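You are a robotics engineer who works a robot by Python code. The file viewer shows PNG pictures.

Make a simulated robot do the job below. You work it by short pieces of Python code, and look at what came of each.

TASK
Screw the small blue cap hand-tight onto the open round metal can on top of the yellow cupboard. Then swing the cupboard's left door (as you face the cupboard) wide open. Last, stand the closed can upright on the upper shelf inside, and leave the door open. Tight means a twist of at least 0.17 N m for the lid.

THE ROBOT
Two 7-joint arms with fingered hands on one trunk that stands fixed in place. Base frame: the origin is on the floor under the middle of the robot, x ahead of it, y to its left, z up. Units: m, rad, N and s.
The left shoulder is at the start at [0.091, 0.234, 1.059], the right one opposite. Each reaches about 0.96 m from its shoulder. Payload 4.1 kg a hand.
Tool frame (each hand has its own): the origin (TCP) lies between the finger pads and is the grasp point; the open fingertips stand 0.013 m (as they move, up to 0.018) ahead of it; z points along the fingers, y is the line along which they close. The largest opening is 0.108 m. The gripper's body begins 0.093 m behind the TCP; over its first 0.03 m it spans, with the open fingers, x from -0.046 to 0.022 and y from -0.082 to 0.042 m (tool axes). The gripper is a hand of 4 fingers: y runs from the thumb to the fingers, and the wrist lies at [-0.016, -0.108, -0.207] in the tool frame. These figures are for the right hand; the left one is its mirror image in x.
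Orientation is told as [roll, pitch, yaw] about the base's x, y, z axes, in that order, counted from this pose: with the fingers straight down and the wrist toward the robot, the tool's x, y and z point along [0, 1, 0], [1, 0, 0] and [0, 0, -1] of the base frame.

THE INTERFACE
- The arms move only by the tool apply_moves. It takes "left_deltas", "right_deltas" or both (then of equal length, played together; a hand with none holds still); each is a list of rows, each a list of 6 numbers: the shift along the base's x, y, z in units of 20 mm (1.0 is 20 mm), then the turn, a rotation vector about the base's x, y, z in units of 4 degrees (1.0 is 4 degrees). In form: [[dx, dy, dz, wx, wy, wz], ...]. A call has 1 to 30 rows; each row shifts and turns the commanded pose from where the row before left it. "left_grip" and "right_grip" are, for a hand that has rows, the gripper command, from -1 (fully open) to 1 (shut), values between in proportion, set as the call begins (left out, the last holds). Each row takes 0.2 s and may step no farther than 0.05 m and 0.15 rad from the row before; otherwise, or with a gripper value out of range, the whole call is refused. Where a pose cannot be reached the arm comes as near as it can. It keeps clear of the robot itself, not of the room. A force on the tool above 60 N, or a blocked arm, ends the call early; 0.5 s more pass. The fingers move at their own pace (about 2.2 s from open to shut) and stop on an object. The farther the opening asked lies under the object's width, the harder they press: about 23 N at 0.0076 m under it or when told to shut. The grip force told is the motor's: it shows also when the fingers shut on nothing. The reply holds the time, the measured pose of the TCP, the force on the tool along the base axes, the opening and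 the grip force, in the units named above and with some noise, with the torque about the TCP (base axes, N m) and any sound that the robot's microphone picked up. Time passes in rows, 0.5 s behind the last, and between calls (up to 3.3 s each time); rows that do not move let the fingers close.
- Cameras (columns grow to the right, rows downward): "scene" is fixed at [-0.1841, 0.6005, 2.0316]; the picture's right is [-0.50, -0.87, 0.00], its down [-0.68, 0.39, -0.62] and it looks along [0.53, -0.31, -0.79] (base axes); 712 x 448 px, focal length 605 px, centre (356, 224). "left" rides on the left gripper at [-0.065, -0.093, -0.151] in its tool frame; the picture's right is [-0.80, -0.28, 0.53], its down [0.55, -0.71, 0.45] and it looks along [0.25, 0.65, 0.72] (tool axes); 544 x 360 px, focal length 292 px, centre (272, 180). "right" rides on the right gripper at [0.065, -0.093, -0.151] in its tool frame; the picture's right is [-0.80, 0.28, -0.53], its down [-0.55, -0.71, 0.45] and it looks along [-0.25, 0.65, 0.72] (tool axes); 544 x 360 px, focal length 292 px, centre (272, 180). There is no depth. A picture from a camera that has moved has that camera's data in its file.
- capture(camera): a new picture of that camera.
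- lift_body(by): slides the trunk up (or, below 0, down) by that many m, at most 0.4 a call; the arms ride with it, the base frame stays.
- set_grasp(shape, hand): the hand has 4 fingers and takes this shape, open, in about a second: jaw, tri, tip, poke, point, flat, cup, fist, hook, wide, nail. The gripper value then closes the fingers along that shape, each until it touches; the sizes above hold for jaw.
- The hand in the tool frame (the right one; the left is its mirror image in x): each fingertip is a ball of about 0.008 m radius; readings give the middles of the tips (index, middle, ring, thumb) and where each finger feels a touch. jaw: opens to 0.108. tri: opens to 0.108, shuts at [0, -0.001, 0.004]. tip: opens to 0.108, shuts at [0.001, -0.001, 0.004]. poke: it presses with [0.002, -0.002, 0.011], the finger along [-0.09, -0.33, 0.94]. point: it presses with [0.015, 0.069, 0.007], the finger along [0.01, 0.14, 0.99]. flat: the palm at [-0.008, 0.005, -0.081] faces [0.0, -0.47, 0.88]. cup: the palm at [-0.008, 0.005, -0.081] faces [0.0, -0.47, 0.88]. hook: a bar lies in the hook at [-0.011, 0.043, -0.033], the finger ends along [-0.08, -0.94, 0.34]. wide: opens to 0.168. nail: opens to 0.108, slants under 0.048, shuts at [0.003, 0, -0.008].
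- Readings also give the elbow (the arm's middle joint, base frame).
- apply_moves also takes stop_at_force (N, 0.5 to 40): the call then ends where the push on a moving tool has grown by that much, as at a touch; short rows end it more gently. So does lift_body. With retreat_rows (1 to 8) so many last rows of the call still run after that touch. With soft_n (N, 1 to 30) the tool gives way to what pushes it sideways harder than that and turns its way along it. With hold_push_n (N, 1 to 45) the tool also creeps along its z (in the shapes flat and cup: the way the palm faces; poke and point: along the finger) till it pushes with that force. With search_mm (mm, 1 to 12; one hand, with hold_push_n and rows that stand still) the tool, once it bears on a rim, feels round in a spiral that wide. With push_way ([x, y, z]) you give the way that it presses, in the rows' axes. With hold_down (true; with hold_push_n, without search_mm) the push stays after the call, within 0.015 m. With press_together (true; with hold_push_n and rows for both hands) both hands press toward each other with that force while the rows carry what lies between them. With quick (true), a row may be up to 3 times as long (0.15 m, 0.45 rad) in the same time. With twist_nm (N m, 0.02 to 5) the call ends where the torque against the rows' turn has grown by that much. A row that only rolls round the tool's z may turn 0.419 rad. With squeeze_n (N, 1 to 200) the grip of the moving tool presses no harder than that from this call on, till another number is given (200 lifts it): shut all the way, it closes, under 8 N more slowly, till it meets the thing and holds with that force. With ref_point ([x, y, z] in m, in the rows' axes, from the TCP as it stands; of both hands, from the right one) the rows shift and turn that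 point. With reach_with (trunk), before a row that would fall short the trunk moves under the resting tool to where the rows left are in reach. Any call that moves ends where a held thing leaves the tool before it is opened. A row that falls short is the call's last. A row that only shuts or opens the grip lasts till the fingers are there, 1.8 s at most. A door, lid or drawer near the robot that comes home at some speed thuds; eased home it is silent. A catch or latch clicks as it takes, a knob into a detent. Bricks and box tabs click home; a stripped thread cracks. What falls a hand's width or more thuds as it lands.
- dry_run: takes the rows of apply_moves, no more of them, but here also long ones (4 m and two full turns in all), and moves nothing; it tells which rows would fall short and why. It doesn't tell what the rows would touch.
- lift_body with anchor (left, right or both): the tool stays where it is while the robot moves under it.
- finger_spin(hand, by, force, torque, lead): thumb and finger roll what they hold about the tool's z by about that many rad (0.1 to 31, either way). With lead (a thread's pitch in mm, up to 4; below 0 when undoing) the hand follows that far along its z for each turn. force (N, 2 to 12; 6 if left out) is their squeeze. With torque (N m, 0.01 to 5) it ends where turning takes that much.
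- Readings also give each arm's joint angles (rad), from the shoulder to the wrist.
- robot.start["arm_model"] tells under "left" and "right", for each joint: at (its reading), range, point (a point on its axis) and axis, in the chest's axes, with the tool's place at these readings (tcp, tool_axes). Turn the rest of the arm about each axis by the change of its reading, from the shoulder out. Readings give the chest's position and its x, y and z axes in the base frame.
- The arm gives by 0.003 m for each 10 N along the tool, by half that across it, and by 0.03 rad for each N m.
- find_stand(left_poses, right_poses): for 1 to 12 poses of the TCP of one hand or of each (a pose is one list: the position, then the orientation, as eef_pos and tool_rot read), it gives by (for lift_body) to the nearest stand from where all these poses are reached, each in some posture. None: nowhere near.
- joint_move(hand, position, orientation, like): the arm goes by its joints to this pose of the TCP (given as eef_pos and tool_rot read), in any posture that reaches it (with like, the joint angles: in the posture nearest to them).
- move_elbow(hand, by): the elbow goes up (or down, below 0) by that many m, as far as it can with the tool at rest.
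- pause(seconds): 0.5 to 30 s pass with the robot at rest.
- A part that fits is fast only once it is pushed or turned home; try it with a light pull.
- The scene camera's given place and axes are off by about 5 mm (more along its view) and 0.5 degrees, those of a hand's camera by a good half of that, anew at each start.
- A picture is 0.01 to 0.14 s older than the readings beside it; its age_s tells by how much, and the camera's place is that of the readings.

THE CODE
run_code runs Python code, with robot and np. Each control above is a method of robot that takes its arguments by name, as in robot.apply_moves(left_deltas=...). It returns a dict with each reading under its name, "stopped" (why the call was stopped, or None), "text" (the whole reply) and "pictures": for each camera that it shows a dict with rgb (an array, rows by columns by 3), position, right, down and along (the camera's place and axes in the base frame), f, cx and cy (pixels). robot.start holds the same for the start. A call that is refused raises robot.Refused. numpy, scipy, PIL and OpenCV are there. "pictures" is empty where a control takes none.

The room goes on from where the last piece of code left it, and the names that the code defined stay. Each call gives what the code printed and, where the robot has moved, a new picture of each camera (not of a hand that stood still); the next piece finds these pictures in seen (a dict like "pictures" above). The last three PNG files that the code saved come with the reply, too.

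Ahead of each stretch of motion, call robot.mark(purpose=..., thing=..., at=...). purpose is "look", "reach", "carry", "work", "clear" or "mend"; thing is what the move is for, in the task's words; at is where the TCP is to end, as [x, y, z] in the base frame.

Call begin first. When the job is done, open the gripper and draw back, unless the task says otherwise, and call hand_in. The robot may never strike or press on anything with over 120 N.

Request:
begin()

```text
The code runs in /workdir/runs/start0.
time_s: 0.0
left_eef_pos: [0.5658, 0.3876, 1.1956]
left_tool_rot: [-0.002, 0.001, 0.002]
left_force: [0.2, -0.5, 0.2]
left_wrist_torque: [0.02, -0.01, -0.01]
left_opening: 0.1075
left_grip_force: 0.1
left_shape: jaw
left_fingertips: [[-0.0094, 0.061, 0.0033], [0.009, 0.0615, 0.0038], [0.0277, 0.0631, -0.0001], [0.0067, -0.0614, 0.0033]]
left_joint angles: [1.344, 1.36, -0.344, 1.895, 1.506, -1.923, 0.785]
left_elbow: [0.2888, 0.5535, 1.1421]
right_eef_pos: [0.5522, -0.0601, 1.2363]
right_tool_rot: [-0.001, 0.0, 0.002]
right_force: [-0.2, -0.5, -0.4]
right_wrist_torque: [0.02, 0.01, -0.01]
right_opening: 0.1076
right_grip_force: 0.0
right_shape: jaw
right_fingertips: [[0.0091, 0.0607, 0.0042], [-0.0105, 0.0619, 0.0037], [-0.0276, 0.0611, 0.0007], [-0.0065, -0.06, 0.0018]]
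right_joint angles: [1.897, 0.824, -0.775, 1.864, 1.522, -2.011, 1.405]
right_elbow: [0.4104, -0.3574, 1.2471]
trunk travel left (down, up): [-0.55, 0.39]
chest position: [0.0036, 0.0009, 1.043]
chest axes: [[1.0, 0.0004, -0.0039], [-0.0004, 1.0, -0.0012], [0.0039, 0.0012, 1.0]]
at 0 s; pictures: scene, right, left
```

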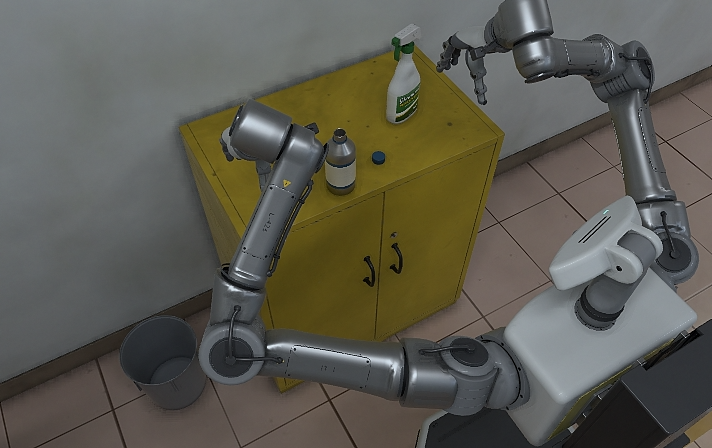

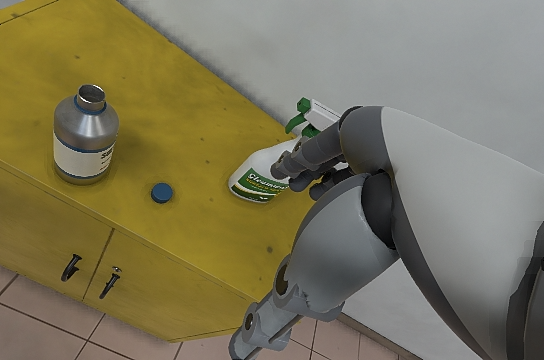

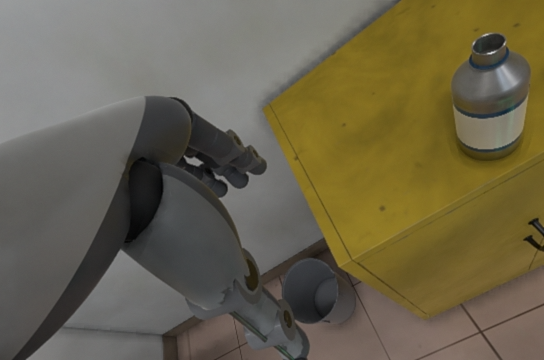

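```python
import numpy as np, cv2, json
from PIL import Image
S=robot.start
print(S.keys())
for k,v in S['pictures'].items():
    print(k,{a:(b if a!='rgb' else b.shape) for a,b in v.items()})
print(S['arm_model'])
def save(name,rgb,box=None,s=3):
    im=Image.fromarray(rgb)
    if box: im=im.crop(box)
    im=im.resize((im.width*s,im.height*s),Image.BICUBIC)
    im.save(name)
P0=S['pictures']
save('a.png',P0['scene']['rgb'],(160,0,540,400),3)
save('b.png',P0['right']['rgb'],(0,0,360,360),3)
save('c.png',P0['left']['rgb'],(244,0,544,360),3)
```

```text
dict_keys(['stopped', 'text', 'time_s', 'left_eef_pos', 'left_tool_rot', 'left_force', 'left_wrist_torque', 'left_opening', 'left_grip_force', 'left_shape', 'left_fingertips', 'left_joint angles', 'left_elbow', 'right_eef_pos', 'right_tool_rot', 'right_force', 'right_wrist_torque', 'right_opening', 'right_grip_force', 'right_shape', 'right_fingertips', 'right_joint angles', 'right_elbow', 'trunk travel left (down, up)', 'chest position', 'chest axes', 'pictures', 'arm_model'])
scene {'position': array([-0.1841,  0.6005,  2.0316]), 'right': array([-0.4976, -0.8674,  0.    ]), 'down': array([-0.6837,  0.3922, -0.6154]), 'along': array([ 0.5338, -0.3062, -0.7882]), 'f': 604.6, 'cx': 356.0, 'cy': 224.0, 'age_s': 0.115, 'rgb': (448, 712, 3)}
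right {'position': array([0.4593, 0.0066, 1.3869]), 'right': array([ 0.2854, -0.7967,  0.5327]), 'down': array([-0.7053, -0.5509, -0.446 ]), 'along': array([ 0.6489, -0.2484, -0.7192]), 'f': 292.3, 'cx': 272.0, 'cy': 180.0, 'age_s': 0.111, 'rgb': (360, 544, 3)}
left {'position': array([0.4705, 0.3212, 1.3471]), 'right': array([-0.282 , -0.7992, -0.5309]), 'down': array([-0.7076,  0.5469, -0.4475]), 'along': array([ 0.6479,  0.2494, -0.7198]), 'f': 292.3, 'cx': 272.0, 'cy': 180.0, 'age_s': 0.105, 'rgb': (360, 544, 3)}
{'left': {'at': [1.34321, 1.35979, -0.3447, 1.89473, 1.50622, -1.92248, 0.7854], 'range': [[-1.15192, 2.96706], [-0.40143, 2.56563], [-2.56563, 2.56563], [0.03491, 2.51327], [-2.86234, 2.86234], [-2.00713, 2.00713], [-3.00197, 3.00197]], 'point': [[0.0659, 0.1644, 0.0008], [0.0871, 0.233, 0.017], [0.1417, 0.3324, 0.0349], [0.2849, 0.5515, 0.1006], [0.3379, 0.5031, 0.1843], [0.4461, 0.4, 0.3641], [0.4795, 0.4001, 0.3204]], 'axis': [[0.0012, -0.955, -0.2967], [0.2219, -0.289, 0.9312], [-0.4759, -0.8657, -0.1553], [0.726, -0.287, -0.6249], [-0.3192, 0.6643, -0.6759], [-0.561, -0.7072, -0.4302], [-0.6071, -0.0018, 0.7947]], 'slides': [False, False, False, False, False, False, False], 'tcp': [0.5557, 0.3843, 0.1578], 'tool_axes': [[-0.0012, 1.0, 0.0014], [1.0, 0.0012, 0.0066], [0.0066, 0.0014, -1.0]]}, 'right': {'at': [1.89717, 0.8238, -0.77545, 1.86366, 1.5214, -2.01114, 1.40429], 'range': [[-1.15192, 2.96706], [-0.40143, 2.56563], [-2.56563, 2.56563], [0.03491, 2.51327], [-2.86234, 2.86234], [-2.00713, 2.00713], [-3.00197, 3.00197]], 'point': [[0.0659, -0.1669, 0.0004], [0.0864, -0.2321, 0.0278], [0.1805, -0.2776, 0.0755], [0.4031, -0.3582, 0.2051], [0.4139, -0.2686, 0.2684], [0.4335, -0.0794, 0.4042], [0.4669, -0.0793, 0.3605]], 'axis': [[-0.0011, -0.9557, 0.2943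], [0.3241, -0.2788, -0.904], [0.8187, -0.3962, 0.4157], [-0.5654, -0.4296, 0.7041], [-0.1402, 0.8913, 0.4312], [0.7839, -0.1661, 0.5982], [0.6069, 0.0017, -0.7948]], 'slides': [False, False, False, False, False, False, False], 'tcp': [0.543, -0.0628, 0.198], 'tool_axes': [[-0.0008, 1.0, 0.0016], [1.0, 0.0008, 0.0063], [0.0063, 0.0016, -1.0]]}}
at 0 s; pictures: a.png, b.png, c.png
```

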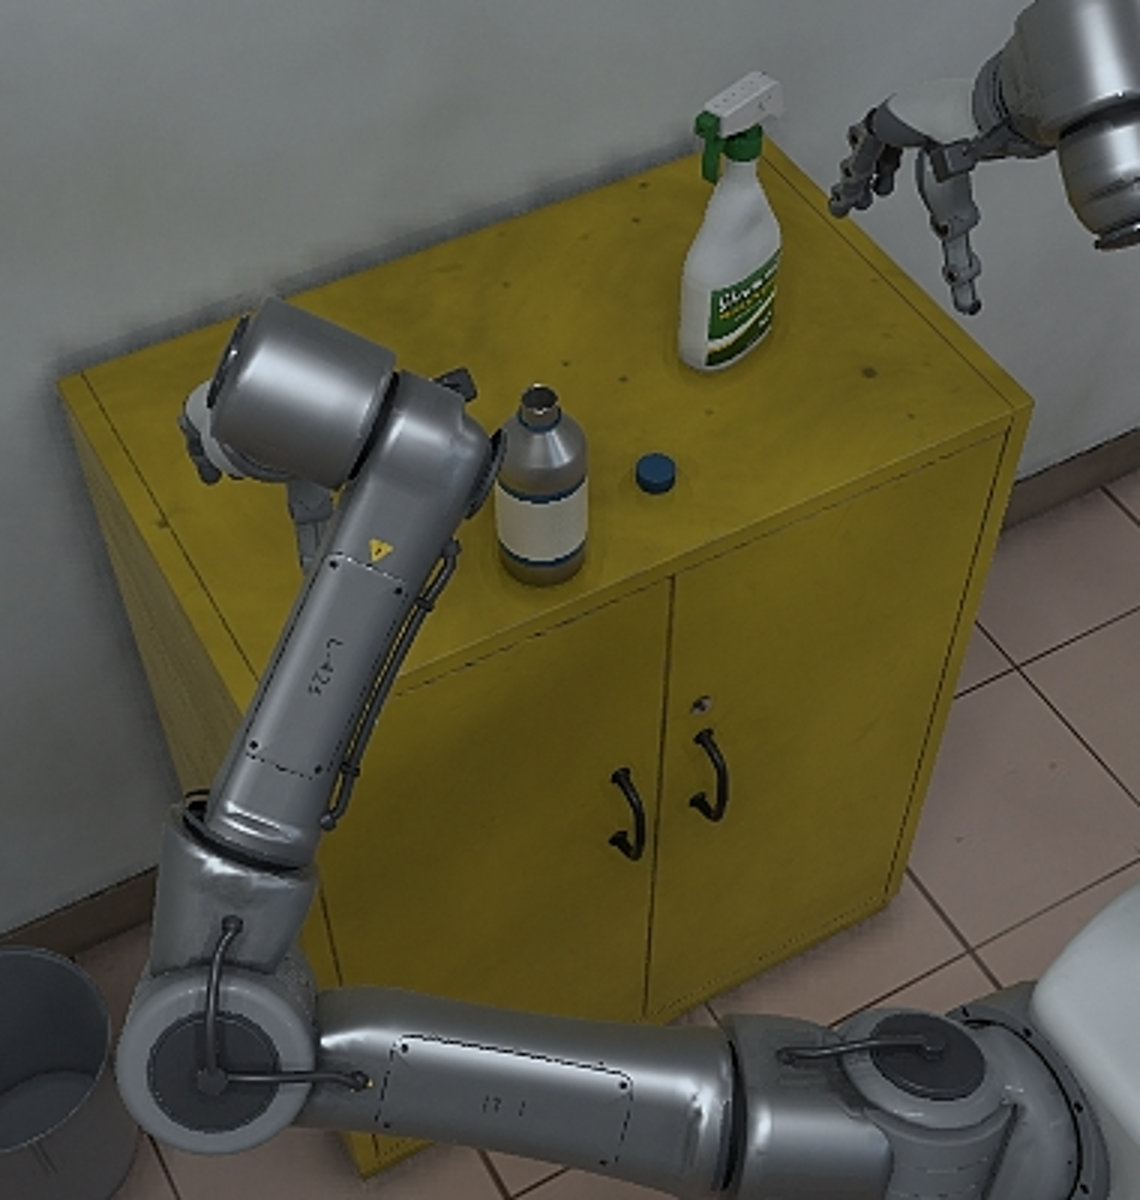

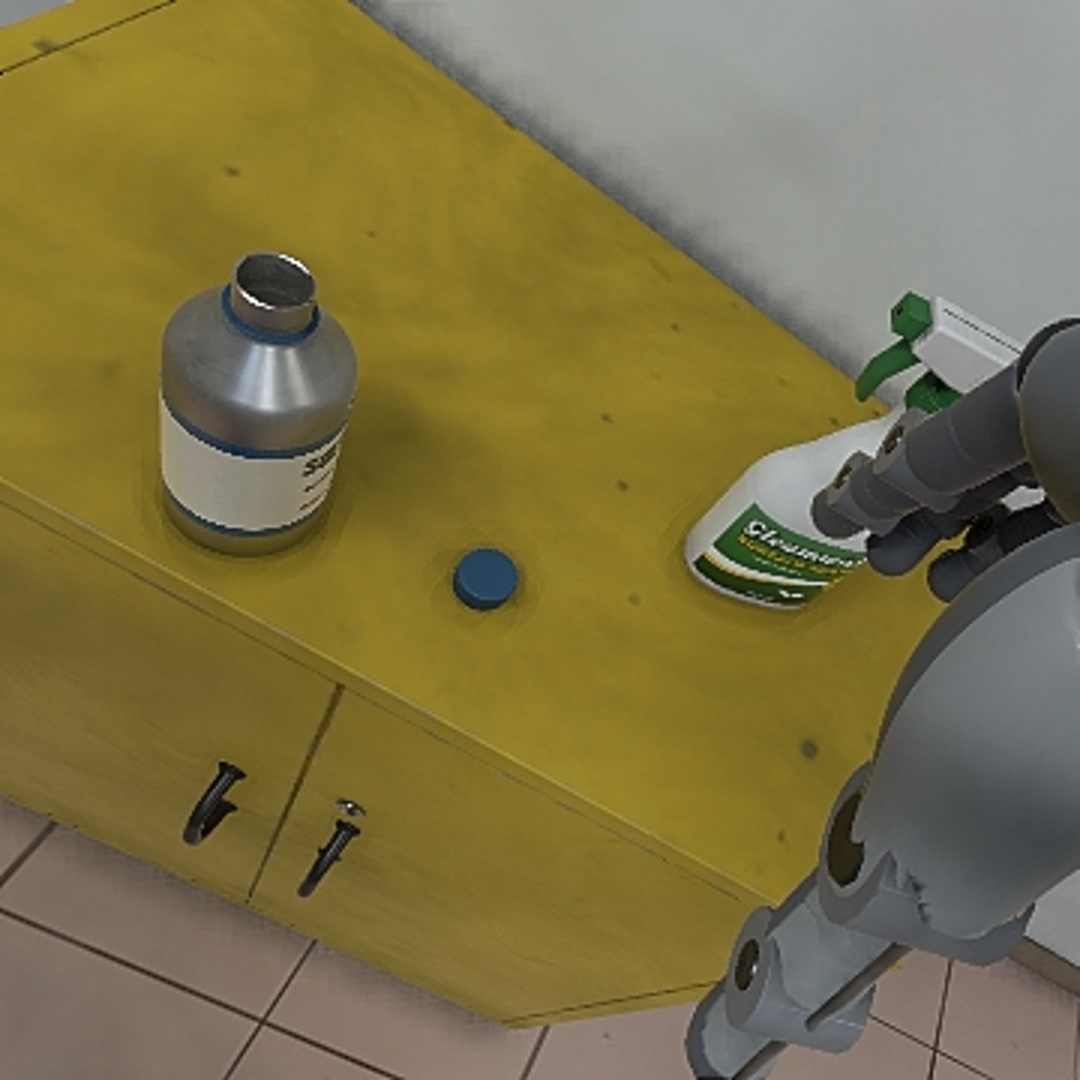

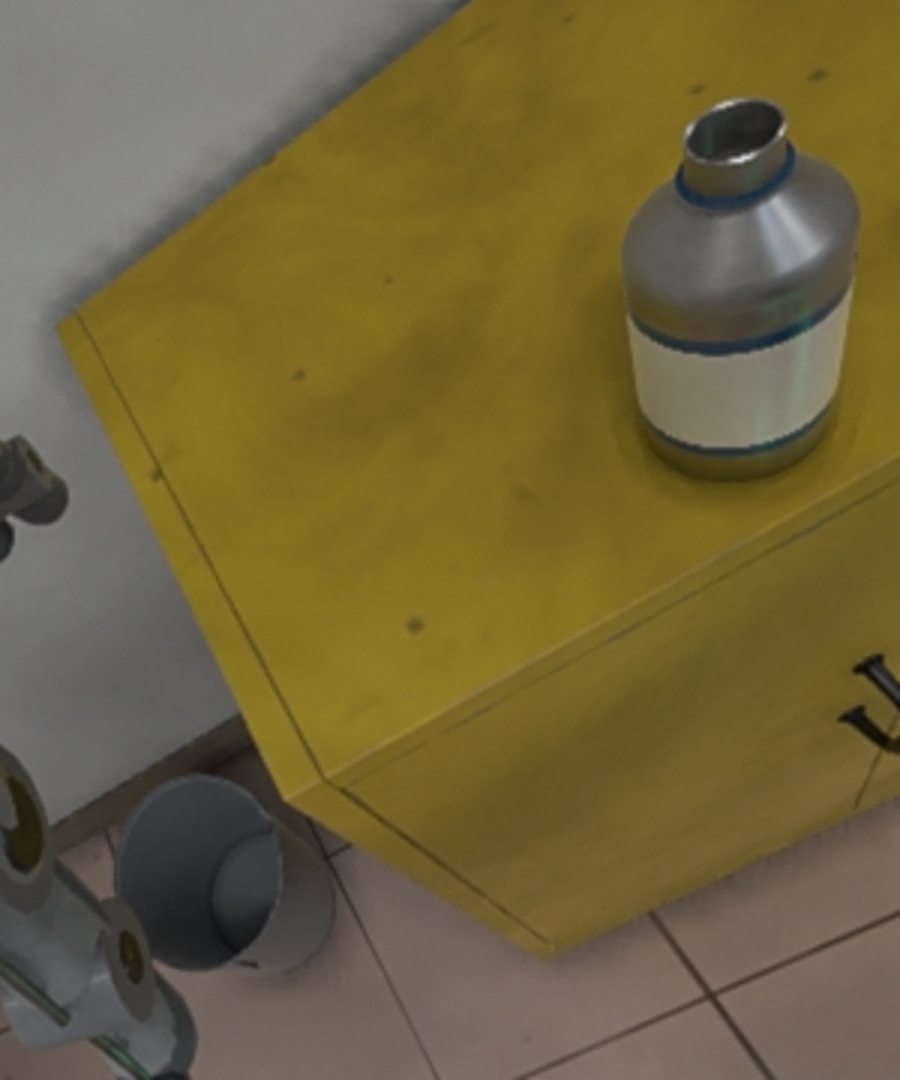

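```python
def ray(P,u,v):
    d=np.array(P['along'])+np.array(P['right'])*(u-P['cx'])/P['f']+np.array(P['down'])*(v-P['cy'])/P['f']
    return np.array(P['position']),d/np.linalg.norm(d)
def tri(*obs):
    A=np.zeros((3,3));b=np.zeros(3);R=[]
    for P,u,v in obs:
        o,d=ray(P,u,v);M=np.eye(3)-np.outer(d,d);A+=M;b+=M@o;R.append((o,d))
    x=np.linalg.solve(A,b)
    return np.round(x,4),[round(float(np.linalg.norm(np.cross(x-o,d))),4) for o,d in R]
def onz(P,u,v,z):
    o,d=ray(P,u,v);return np.round(o+d*(z-o[2])/d[2],4)
def proj(P,x):
    r=np.array(x)-P['position'];z=r@P['along']
    return np.array([P['cx']+P['f']*(r@P['right'])/z,P['cy']+P['f']*(r@P['down'])/z])
sc=lambda u,v:(P0['scene'],u/3+160,v/3)
rc=lambda u,v:(P0['right'],u/3,v/3)
lc=lambda u,v:(P0['left'],u/3+244,v/3)
print('mouth',tri(sc(540,402),rc(275,280),lc(736,131)), tri(rc(275,280),lc(736,131)))
print('cap top',tri(sc(656,468),rc(486,574)))
print('back left corner',tri(sc(58,381),lc(56,326)))
print('spot1',tri(sc(623,379),rc(623,486)))
print('spot2',tri(sc(869,372),rc(809,748)))
print('spot3',tri(sc(163,524),rc(43,45),lc(415,625)))
print('spot4',tri(sc(566,364),rc(606,418)))
print('door gap top',tri(sc(672,577),rc(341,686)))
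print('door gap bottom',tri(sc(645,1018),rc(249,902)))
print('L handle top',tri(sc(622,775),rc(231,771),lc(869,664)))
print('L handle bot',tri(sc(619,840),rc(226,808),lc(853,715)))
print('R handle top',tri(sc(705,736),rc(347,829)))
print('lock',tri(sc(702,704),rc(350,808)))
print('bottom left',tri(sc(362,1178),lc(545,958)))
print('bottom right',tri(sc(899,893),rc(510,1028)))
```

```text
mouth (array([0.6918, 0.1424, 1.0843]), [0.0065, 0.0057, 0.0049]) (array([0.6934, 0.1447, 1.0787]), [0.0036, 0.0036])
cap top (array([0.7048, 0.0223, 0.9467]), [0.0038, 0.0038])
back left corner (array([1.0663, 0.4193, 0.9294]), [0.0076, 0.0076])
spot1 (array([ 0.8189, -0.0142,  0.9344]), [0.006, 0.006])
spot2 (array([ 0.7013, -0.1832,  0.9663]), [0.0013, 0.0013])
spot3 (array([0.7505, 0.3538, 0.9837]), [0.0782, 0.0509, 0.0969])
spot4 (array([0.8627, 0.0186, 0.9307]), [0.0068, 0.0068])
door gap top (array([0.6321, 0.0495, 0.8986]), [0.003, 0.003])
door gap bottom (array([0.6391, 0.0486, 0.1046]), [0.0024, 0.0024])
L handle top (array([0.6355, 0.0958, 0.6365]), [0.0046, 0.0049, 0.006])
L handle bot (array([0.6363, 0.0948, 0.5229]), [0.0041, 0.0061, 0.0054])
R handle top (array([0.6296, 0.0051, 0.6493]), [0.0016, 0.0016])
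lock (array([0.6297, 0.0116, 0.7035]), [0.0016, 0.0016])
bottom left (array([0.6425, 0.4176, 0.0703]), [0.0019, 0.0019])
bottom right (array([ 0.6307, -0.3027,  0.1105]), [0.0035, 0.0035])
at 0 s; pictures: none, as the robot has not moved
```

```python
def cap_avg(cam,n=6):
    Ps=[robot.capture(camera=cam)['pictures'][cam] for _ in range(n)]
    P=dict(Ps[0]);P['rgb']=np.mean([p['rgb'] for p in Ps],0).round().astype(np.uint8)
    for k in ('position','right','down','along'):P[k]=np.mean([p[k] for p in Ps],0)
    return P
A0={c:cap_avg(c,4) for c in ('scene','left','right')}
for c in A0: print(c,{k:np.round(A0[c][k],4) for k in ('position','right','down','along')})
from PIL import ImageDraw
def zoom(P,box,s=8,gain=1.3,pts=None,grid=10):
    rgb=P['rgb'] if isinstance(P,dict) else P
    im=Image.fromarray(np.clip(rgb*float(gain),0,255).astype(np.uint8)).crop(box)
    im=im.resize((im.width*s,im.height*s),Image.BICUBIC)
    d=ImageDraw.Draw(im)
    for u in range((box[0]//grid+1)*grid,box[2],grid):
        d.line([((u-box[0])*s,0),((u-box[0])*s,8)],fill=(255,255,255));d.text(((u-box[0])*s+2,8),str(u),fill=(255,255,255))
    for v in range((box[1]//grid+1)*grid,box[3],grid):
        d.line([(0,(v-box[1])*s),(8,(v-box[1])*s)],fill=(255,255,255));d.text((10,(v-box[1])*s-5),str(v),fill=(255,255,255))
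    if pts is not None:
        for p in pts:
            x,y=(p[0]-box[0])*s,(p[1]-box[1])*s
            d.ellipse([x-1.5,y-1.5,x+1.5,y+1.5],fill=(255,0,0))
    return im
zoom(A0['scene'],(310,110,410,210),10).save('a.png')
zoom(A0['right'],(40,70,190,220),7).save('b.png')
zoom(A0['left'],(434,20,544,170),7).save('c.png')
```

```text
scene {'position': array([-0.1841,  0.6005,  2.0316]), 'right': array([-0.4976, -0.8674,  0.    ]), 'down': array([-0.6837,  0.3922, -0.6154]), 'along': array([ 0.5338, -0.3062, -0.7882])}
left {'position': array([0.4705, 0.3212, 1.3471]), 'right': array([-0.282 , -0.7992, -0.5309]), 'down': array([-0.7076,  0.5469, -0.4475]), 'along': array([ 0.6479,  0.2494, -0.7198])}
right {'position': array([0.4593, 0.0066, 1.3869]), 'right': array([ 0.2854, -0.7967,  0.5327]), 'down': array([-0.7053, -0.5509, -0.446 ]), 'along': array([ 0.6489, -0.2484, -0.7192])}
at 0 s; pictures: a.png, b.png, c.png
```

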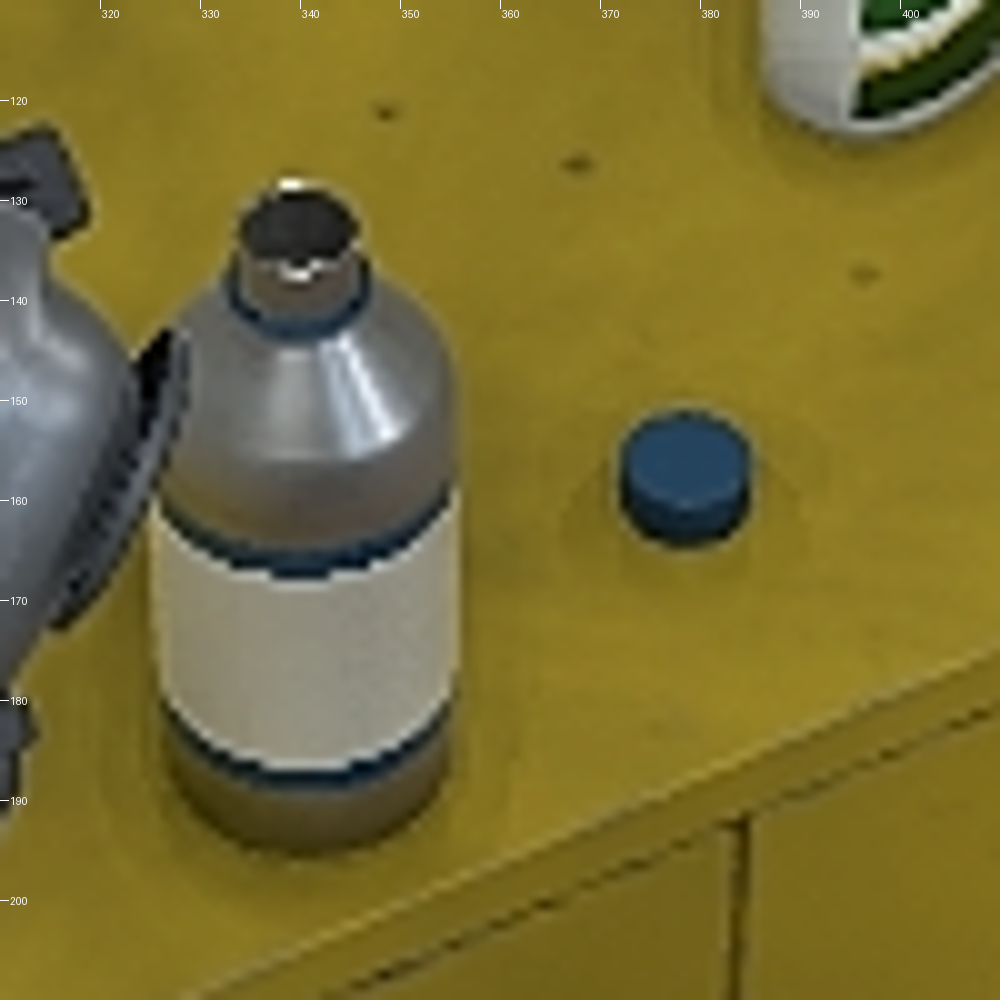

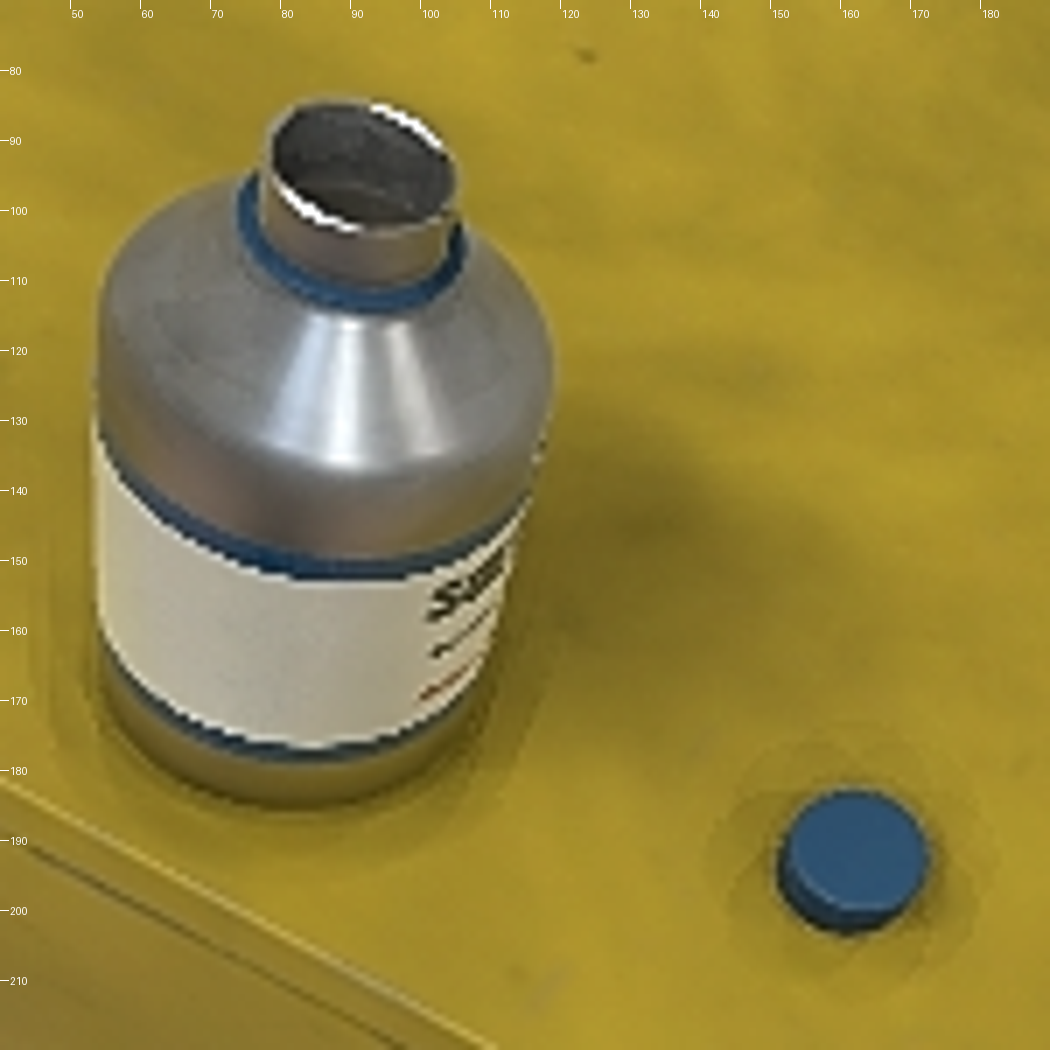

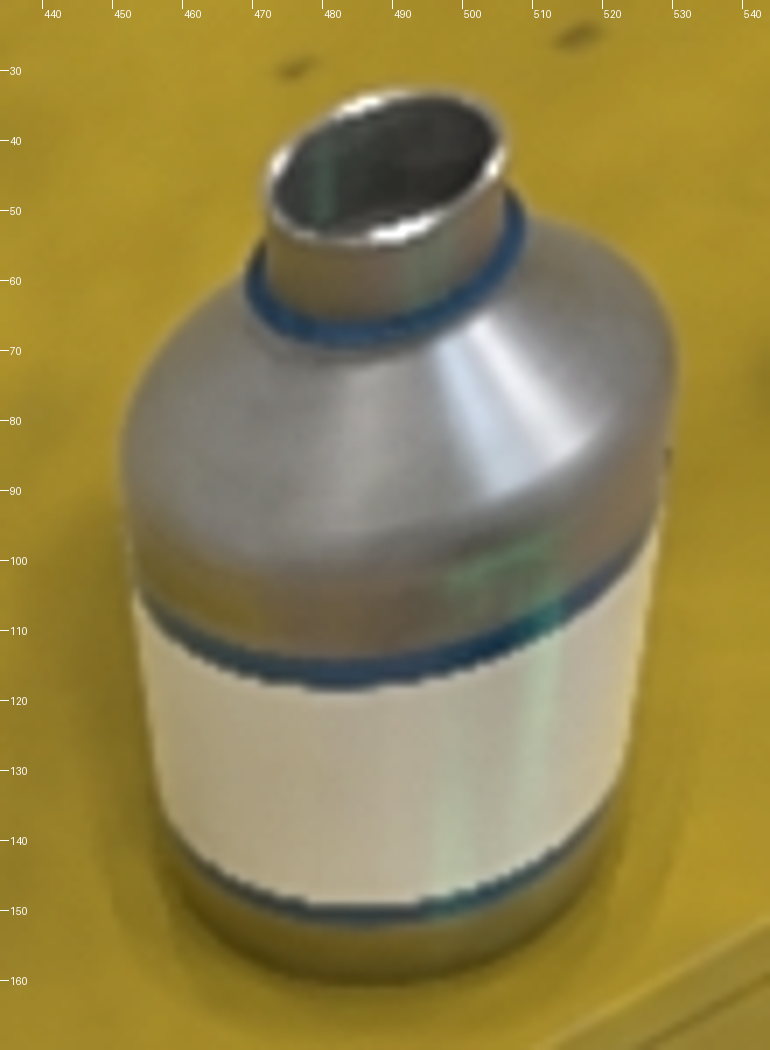

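```python
def ortho(P,z,x0=0.58,x1=1.12,y0=-0.36,y1=0.46,res=0.0008):
    ys=np.arange(y1,y0,-res);xs=np.arange(x1,x0,-res)
    Y,X=np.meshgrid(ys,xs);r=np.stack([X,Y,np.full_like(X,z)],-1)-P['position']
    zz=r@P['along'];u=P['cx']+P['f']*(r@P['right'])/zz-0.5;v=P['cy']+P['f']*(r@P['down'])/zz-0.5
    im=cv2.remap(P['rgb'],u.astype(np.float32),v.astype(np.float32),cv2.INTER_CUBIC)
    im=Image.fromarray(np.clip(im*1.4,0,255).astype(np.uint8));d=ImageDraw.Draw(im)
    for y in np.arange(-0.5,0.8,0.1):
        d.line([((y1-y)/res,0),((y1-y)/res,10)],fill='white');d.text(((y1-y)/res,10),'%.1f'%y,fill='white')
    for x in np.arange(0,1.3,0.1):
        d.line([(0,(x1-x)/res),(10,(x1-x)/res)],fill='white');d.text((10,(x1-x)/res),'%.1f'%x,fill='white')
    return im
for n,c in zip('abc',('scene','right','left')): ortho(A0[c],0.93).save(n+'.png')
```

```text
at 0 s; pictures: a.png, b.png, c.png
```

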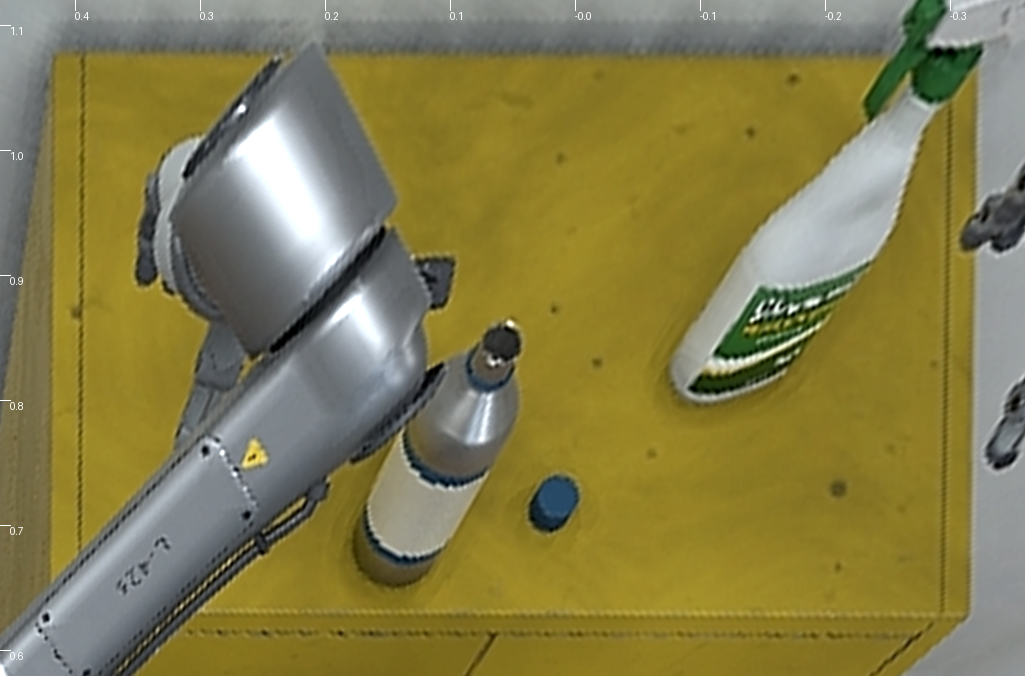

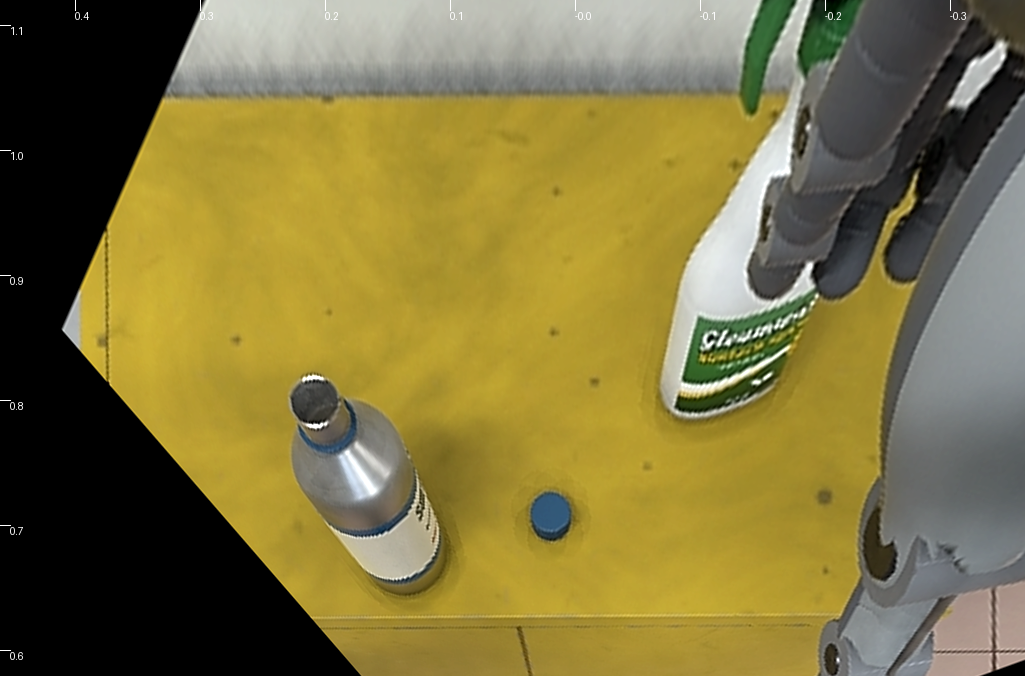

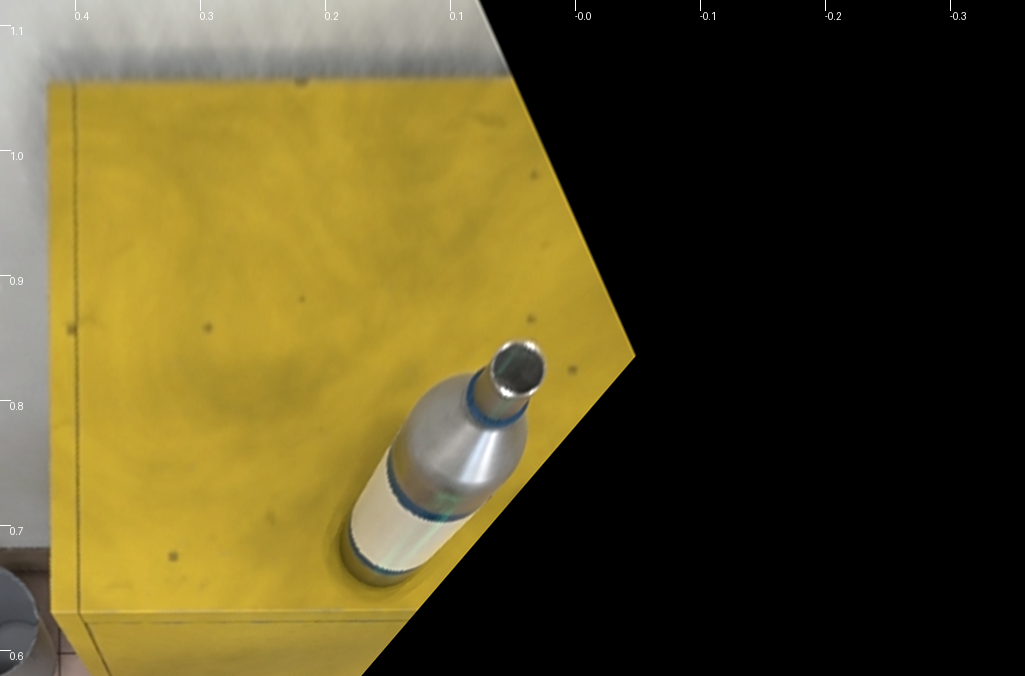

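```python
from scipy.optimize import least_squares
from scipy.spatial.transform import Rotation as Rot
from scipy import ndimage as ndi
def refine(P,u,v,r=4):
    g=P['rgb'][...,:2].astype(float).mean(2)
    iu,iv=int(u),int(v)
    w=g[iv-r:iv+r+1,iu-r:iu+r+1]
    yy,xx=np.mgrid[iv-r:iv+r+1,iu-r:iu+r+1]+0.5
    def f(p):
        return (p[0]+p[5]*(xx-u)+p[6]*(yy-v)-p[1]*np.exp(-((xx-p[2])**2+(yy-p[3])**2)/(2*p[4]**2))-w).ravel()
    s=least_squares(f,[np.median(w),20,u,v,1.2,0,0])
    return s.x[2:4]
def o2p(c,a,b): return proj(A0[c],[1.12-b*0.0008,0.46-a*0.0008,0.93])
spots={1:dict(scene=(76,313),right=(102,342),left=(72,329)),2:dict(right=(236,340),left=(208,328)),3:dict(right=(329,312),left=(302,299)),
4:dict(scene=(561,158),right=(556,191),left=(534,175)),5:dict(scene=(555,309),right=(553,332),left=(531,319)),6:dict(scene=(598,362),right=(594,381),left=(572,370)),
7:dict(scene=(652,454),right=(647,466)),8:dict(scene=(838,488),right=(824,496)),9:dict(scene=(838,567),right=(825,570)),10:dict(scene=(750,132),right=(735,164)),13:dict(left=(173,556))}
OBS=[] # (name, cam, P, u, v, sigma)
for k,d in spots.items():
    for c,(a,b) in d.items():
        p=o2p(c,a,b);q=refine(A0[c],*p)
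        if np.linalg.norm(p-q)>1.5: print('moved',k,c,p,q);q=p
        OBS.append(('s%d'%k,c,A0[c],q[0],q[1],0.35))
def add(n,c,u,v,s=0.6,P=None): OBS.append((n,c,P or A0[c],u,v,s))
add('mouth','scene',339.8,132.9);add('mouth','right',91.6,93.4);add('mouth','left',489.2,43.5)
add('cap','scene',378.6,155.9);add('cap','right',162.3,191.4)
add('gapT','scene',384.0,192.0);add('gapT','right',113.7,228.6)
add('gapB','scene',375,339.3,1);add('gapB','right',83,300.7,1)
add('hT','scene',367.3,258.3,1);add('hT','right',77,257,1);add('hT','left',533.7,221.3,1)
add('hB','scene',366.3,280,1);add('hB','right',75.3,269.3,1);add('hB','left',528.3,238.3,1)
add('lock','scene',394,234.7,1);add('lock','right',116.7,269.3,1)
add('cBL','scene',179.3,127,1);add('cBL','left',262.7,108.7,1)
def corr(P,e):
    B=np.stack([P['right'],P['down'],P['along']],1)
    B2=B@Rot.from_rotvec(e[3:]).as_matrix()
    Q=dict(P);Q['position']=P['position']+B@e[:3];Q['right'],Q['down'],Q['along']=B2.T
    return Q
CAMS=['scene','left','right']
SIG={'scene':np.array([.004,.004,.008,.007,.007,.007]),'left':np.array([.002,.002,.004,.004,.004,.004])};SIG['right']=SIG['left']
KNOWN={}
def BA(verbose=True):
    global E,PT,ZT
    names=sorted({o[0] for o in OBS});x0=[np.zeros(18),[0.91]]
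    for n in names:
        ob=[(o[2],o[3],o[4]) for o in OBS if o[0]==n]
        x0.append(KNOWN[n][0] if n in KNOWN else (onz(*ob[0],0.91) if n[0]=='s' else tri(*ob)[0]))
    x0=np.concatenate(x0)
    def f(x,det=False):
        E={c:x[6*i:6*i+6] for i,c in enumerate(CAMS)};PT={n:x[19+3*i:22+3*i] for i,n in enumerate(names)}
        r=[E[c]/SIG[c] for c in CAMS];cache={}
        for n,c,P,u,v,s in OBS:
            if id(P) not in cache: cache[id(P)]=corr(P,E[c])
            r.append((proj(cache[id(P)],PT[n])-[u,v])/s)
            if det and np.abs(r[-1]).max()>2: print('  res',n,c,np.round(r[-1]*s,1))
        r.append([(PT[n][2]-x[18])/0.0003 for n in names if n[0]=='s'])
        for n in names:
            if n in KNOWN: r.append((PT[n]-KNOWN[n][0])/KNOWN[n][1])
        return (E,PT) if det else np.concatenate(r)
    s=least_squares(f,x0,x_scale=0.01);E,PT=f(s.x,True);ZT=s.x[18]
    sd=np.sqrt(np.diag(np.linalg.inv(s.jac.T@s.jac)))
    print('cost',s.cost,'ztop',ZT,sd[18])
    if verbose:
        for c in CAMS:print(c,np.round(E[c],4))
        for i,n in enumerate(names):
            if n[0]!='s':print(n,np.round(PT[n],4),np.round(sd[19+3*i:22+3*i],4))
BA()
```

```text
cost 6.658065558390114 ztop 0.9015935244344134 0.004854897833054729
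scene [-0.0006  0.0027  0.0025 -0.0067 -0.0029 -0.0094]
left [ 0.0016  0.0013  0.0021 -0.0012  0.0012  0.0038]
right [ 0.0016 -0.002  -0.0033  0.0025  0.0015  0.0029]
cBL [1.0881 0.4259 0.9001] [0.0126 0.0035 0.0103]
cap [0.7213 0.0224 0.9175] [0.0041 0.0023 0.0057]
gapB [0.6477 0.0498 0.0584] [0.006  0.0043 0.0174]
gapT [0.6414 0.0517 0.8746] [0.0034 0.0022 0.0057]
hB [0.6394 0.0963 0.5008] [0.0041 0.0029 0.01  ]
hT [0.6387 0.0976 0.6173] [0.0038 0.0026 0.0085]
lock [0.6394 0.0121 0.6721] [0.0044 0.003  0.0094]
mouth [0.6933 0.1463 1.0794] [0.0032 0.0017 0.0035]
at 0 s; pictures: none, as the robot has not moved
```

```python
C0={c:corr(A0[c],E[c]) for c in CAMS}
def circ(P,c,r,n=48): return [proj(P,np.array(c)+r*np.array([np.cos(a),np.sin(a),0])) for a in np.linspace(0,2*np.pi,n,endpoint=False)]
m=PT['mouth'];cp=PT['cap']
def model(P): return circ(P,m,0.0165)+circ(P,[m[0],m[1],ZT],0.039)+circ(P,[m[0],m[1],ZT+0.125],0.039)+circ(P,cp,0.0185)+circ(P,[cp[0],cp[1],ZT],0.0185)
zoom(C0['scene'],(310,110,410,210),10,pts=model(C0['scene'])).save('a.png')
zoom(C0['right'],(40,70,190,220),7,pts=model(C0['right'])).save('b.png')
zoom(C0['scene'],(330,230,430,310),10,gain=2).save('c.png')
print('spray base',onz(C0['scene'],402,115,ZT),onz(C0['right'],252,190,ZT))
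print('spray nozzle',tri((C0['scene'],395.5,41),(C0['right'],302,104)))
print('front corners',onz(C0['scene'],503.5,134,ZT),onz(C0['left'],339.3,266.3,ZT),onz(C0['left'],352,259.5,ZT))
print('robot base',[onz(C0['scene'],u,v,z) for u,v in((415,447),(424,420),(450,409)) for z in (0.1,0.3)])
print('bin',onz(C0['scene'],158,349,0.28))
```

```text
spray base [ 0.8364 -0.1203  0.9016] [ 0.8457 -0.1279  0.9016]
spray nozzle (array([ 0.8189, -0.0713,  1.1653]), [0.0017, 0.0017])
front corners [ 0.6422 -0.317   0.9016] [0.6394 0.4246 0.9016] [0.6391 0.402  0.9016]
robot base [array([0.2472, 0.1392, 0.1   ]), array([0.2024, 0.1872, 0.3   ]), array([0.3051, 0.0676, 0.1   ]), array([0.2543, 0.123 , 0.3   ]), array([ 0.294 , -0.0262,  0.1   ]), array([0.2444, 0.0389, 0.3   ])]
bin [0.8571 0.7236 0.28  ]
at 0 s; pictures: a.png, b.png, c.png
```

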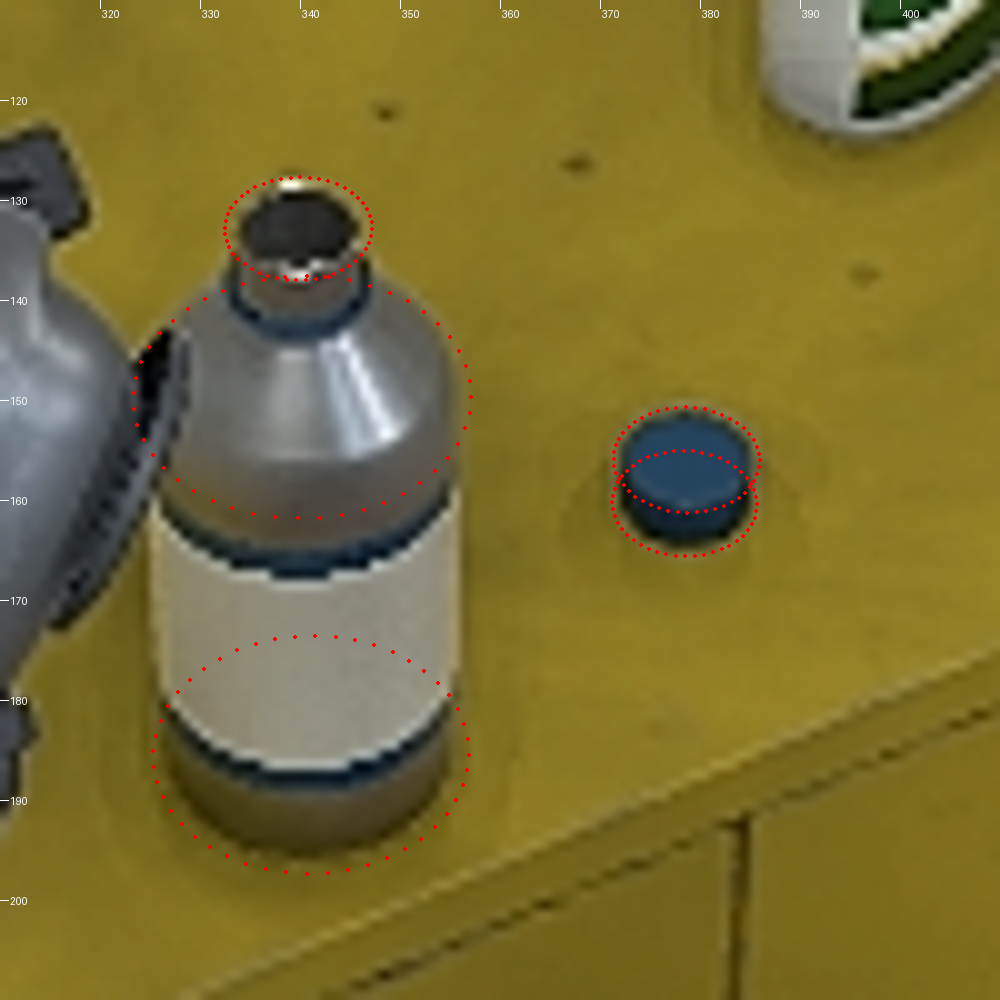

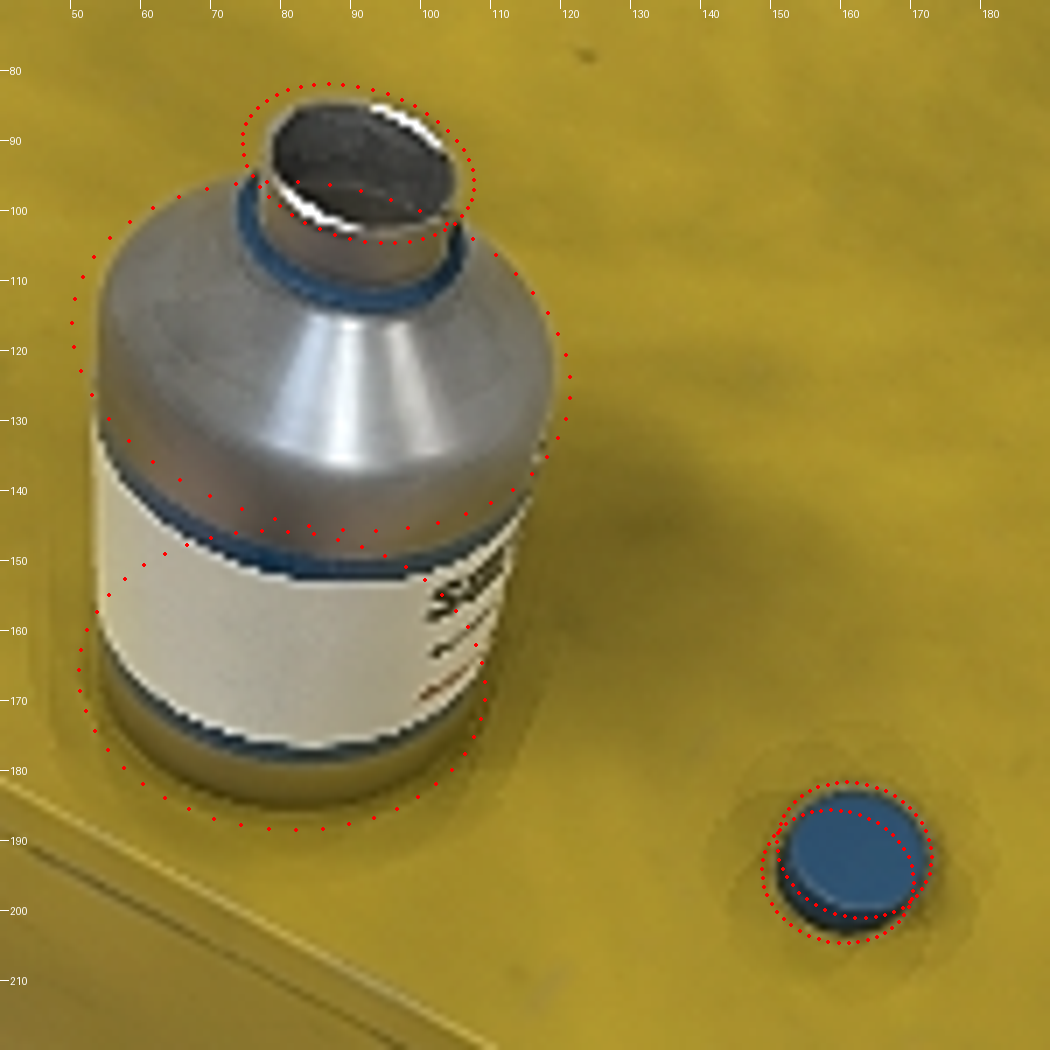

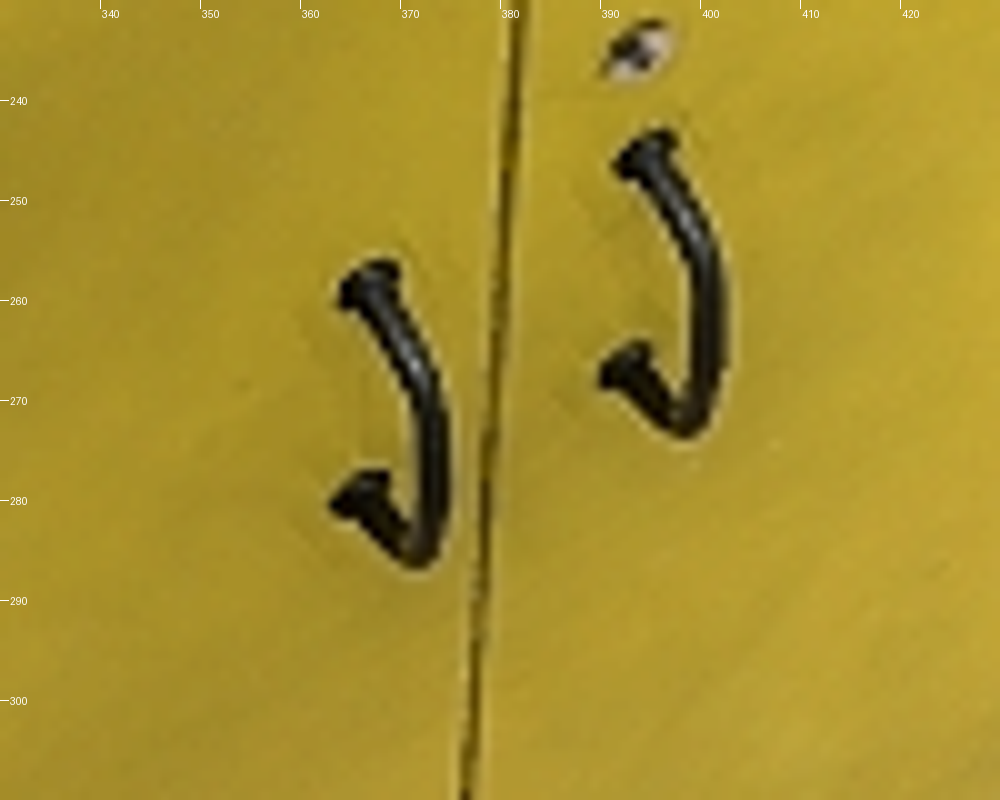

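```python
from scipy.interpolate import CubicSpline
from scipy.spatial.transform import Slerp
R0=np.array([[0,1,0],[1,0,0],[0,0,-1.]]).T
def RM(rpy): return Rot.from_euler('xyz',rpy).as_matrix()@R0
def RPY(R): return Rot.from_matrix(R@R0.T).as_euler('xyz')
def side(hand,psi,pitch=0):
    psi=np.radians(psi);p=np.radians(pitch)
    z=np.array([np.cos(psi)*np.cos(p),np.sin(psi)*np.cos(p),-np.sin(p)]);up=np.array([np.cos(psi)*np.sin(p),np.sin(psi)*np.sin(p),np.cos(p)])
    x=up if hand=='right' else -up
    return np.stack([x,np.cross(z,x),z],1)
ST=dict(S)
def upd(r,show=True):
    ST.update({k:v for k,v in r.items() if k not in('pictures',)})
    if show: print(r['text'])
    return r
def pose(h): return np.array(ST[h+'_eef_pos'],float),RM(ST[h+'_tool_rot'])
def path(p0,Ra,wps,n,ease=0.6,t0=0,t1=1,Rb=None,r0=0,r1=1):
    """smooth path through wps, n rows; the turn to Rb runs over the share r0..r1"""
    pts=np.array([p0]+[np.array(w,float) for w in wps]);d=np.r_[0,np.cumsum(np.linalg.norm(np.diff(pts,axis=0),axis=1)+1e-9)]
    cs=CubicSpline(d/d[-1],pts,bc_type='natural')
    e=lambda t:(1-ease)*t+ease*(3*t*t-2*t**3)
    T=np.linspace(0,1,n+1);s=e(np.clip((T-t0)/(t1-t0),0,1));ps=cs(s)
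    rv=Rot.from_matrix((Ra if Rb is None else Rb)@Ra.T).as_rotvec();sr=e(np.clip((T-r0)/(r1-r0),0,1))
    return [(p,Rot.from_rotvec(rv*a).as_matrix()@Ra) for p,a in zip(ps,sr)]
def rows(pl):
    out=[]
    for (p,Ra),(q,Rb) in zip(pl[:-1],pl[1:]):
        out.append(list((q-p)/0.02)+list(np.degrees(Rot.from_matrix(Rb@Ra.T).as_rotvec())/4))
    out=np.array(out)
    assert np.linalg.norm(out[:,:3],axis=1).max()<2.49 and np.linalg.norm(out[:,3:],axis=1).max()<2.14,(np.linalg.norm(out[:,:3],axis=1).max(),np.linalg.norm(out[:,3:],axis=1).max())
    return np.round(out,4).tolist()
def go(h,wps,n,**k): return rows(path(*pose(h),wps,n,**k))
G=lambda w:float(np.clip(1-2*w/0.108,-1,1))
plL=path(*pose('left'),[(0.645,0.19,1.185),(0.708,0.04,1.125),(0.721,0.022,0.99)],20,Rb=RM([0,0,0]),t0=0.1)
plR=path(*pose('right'),[(0.555,-0.14,1.13),(0.575,-0.14,0.995)],20,Rb=side('right',60),t1=0.9,r1=0.9)
print(np.round([p for p,_ in plL],3))
r=robot.dry_run(left_deltas=rows(plL),right_deltas=rows(plR));print(r['text'] if isinstance(r,dict) else r)
print(robot.find_stand(left_poses=[[0.6,0.097,0.56,*RPY(side('left',0))],[0.34,0.44,0.56,*RPY(side('left',-80))]]))
print(robot.find_stand(right_poses=[[0.693,0.146,0.98,*RPY(side('right',50))],[0.76,0.22,0.7,*RPY(side('right',40))]]))
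```

```text
[[0.566 0.388 1.196]
 [0.566 0.388 1.196]
 [0.566 0.388 1.196]
 [0.571 0.375 1.195]
 [0.578 0.357 1.195]
 [0.586 0.336 1.195]
 [0.596 0.311 1.194]
 [0.608 0.282 1.193]
 [0.621 0.251 1.191]
 [0.634 0.216 1.188]
 [0.649 0.179 1.184]
 [0.665 0.14  1.178]
 [0.68  0.104 1.168]
 [0.694 0.072 1.154]
 [0.705 0.048 1.135]
 [0.712 0.032 1.11 ]
 [0.716 0.025 1.082]
 [0.718 0.022 1.054]
 [0.72  0.021 1.028]
 [0.721 0.021 1.006]
 [0.721 0.022 0.99 ]]
every row is in reach
left fingertips at the last pose, as now bent (base frame): [[0.78, 0.011, 0.987], [0.781, 0.03, 0.987], [0.781, 0.048, 0.991], [0.658, 0.027, 0.989]]
right fingertips at the last pose, as now bent (base frame): [[0.629, -0.168, 1.005], [0.63, -0.168, 0.986], [0.628, -0.172, 0.968], [0.522, -0.109, 0.989]]
{'stopped': None, 'text': 'by: -0.1', 'by': -0.1, 'pictures': {}}
{'stopped': None, 'text': 'by: -0.3', 'by': -0.3, 'pictures': {}}
at 0 s; pictures: scene
```

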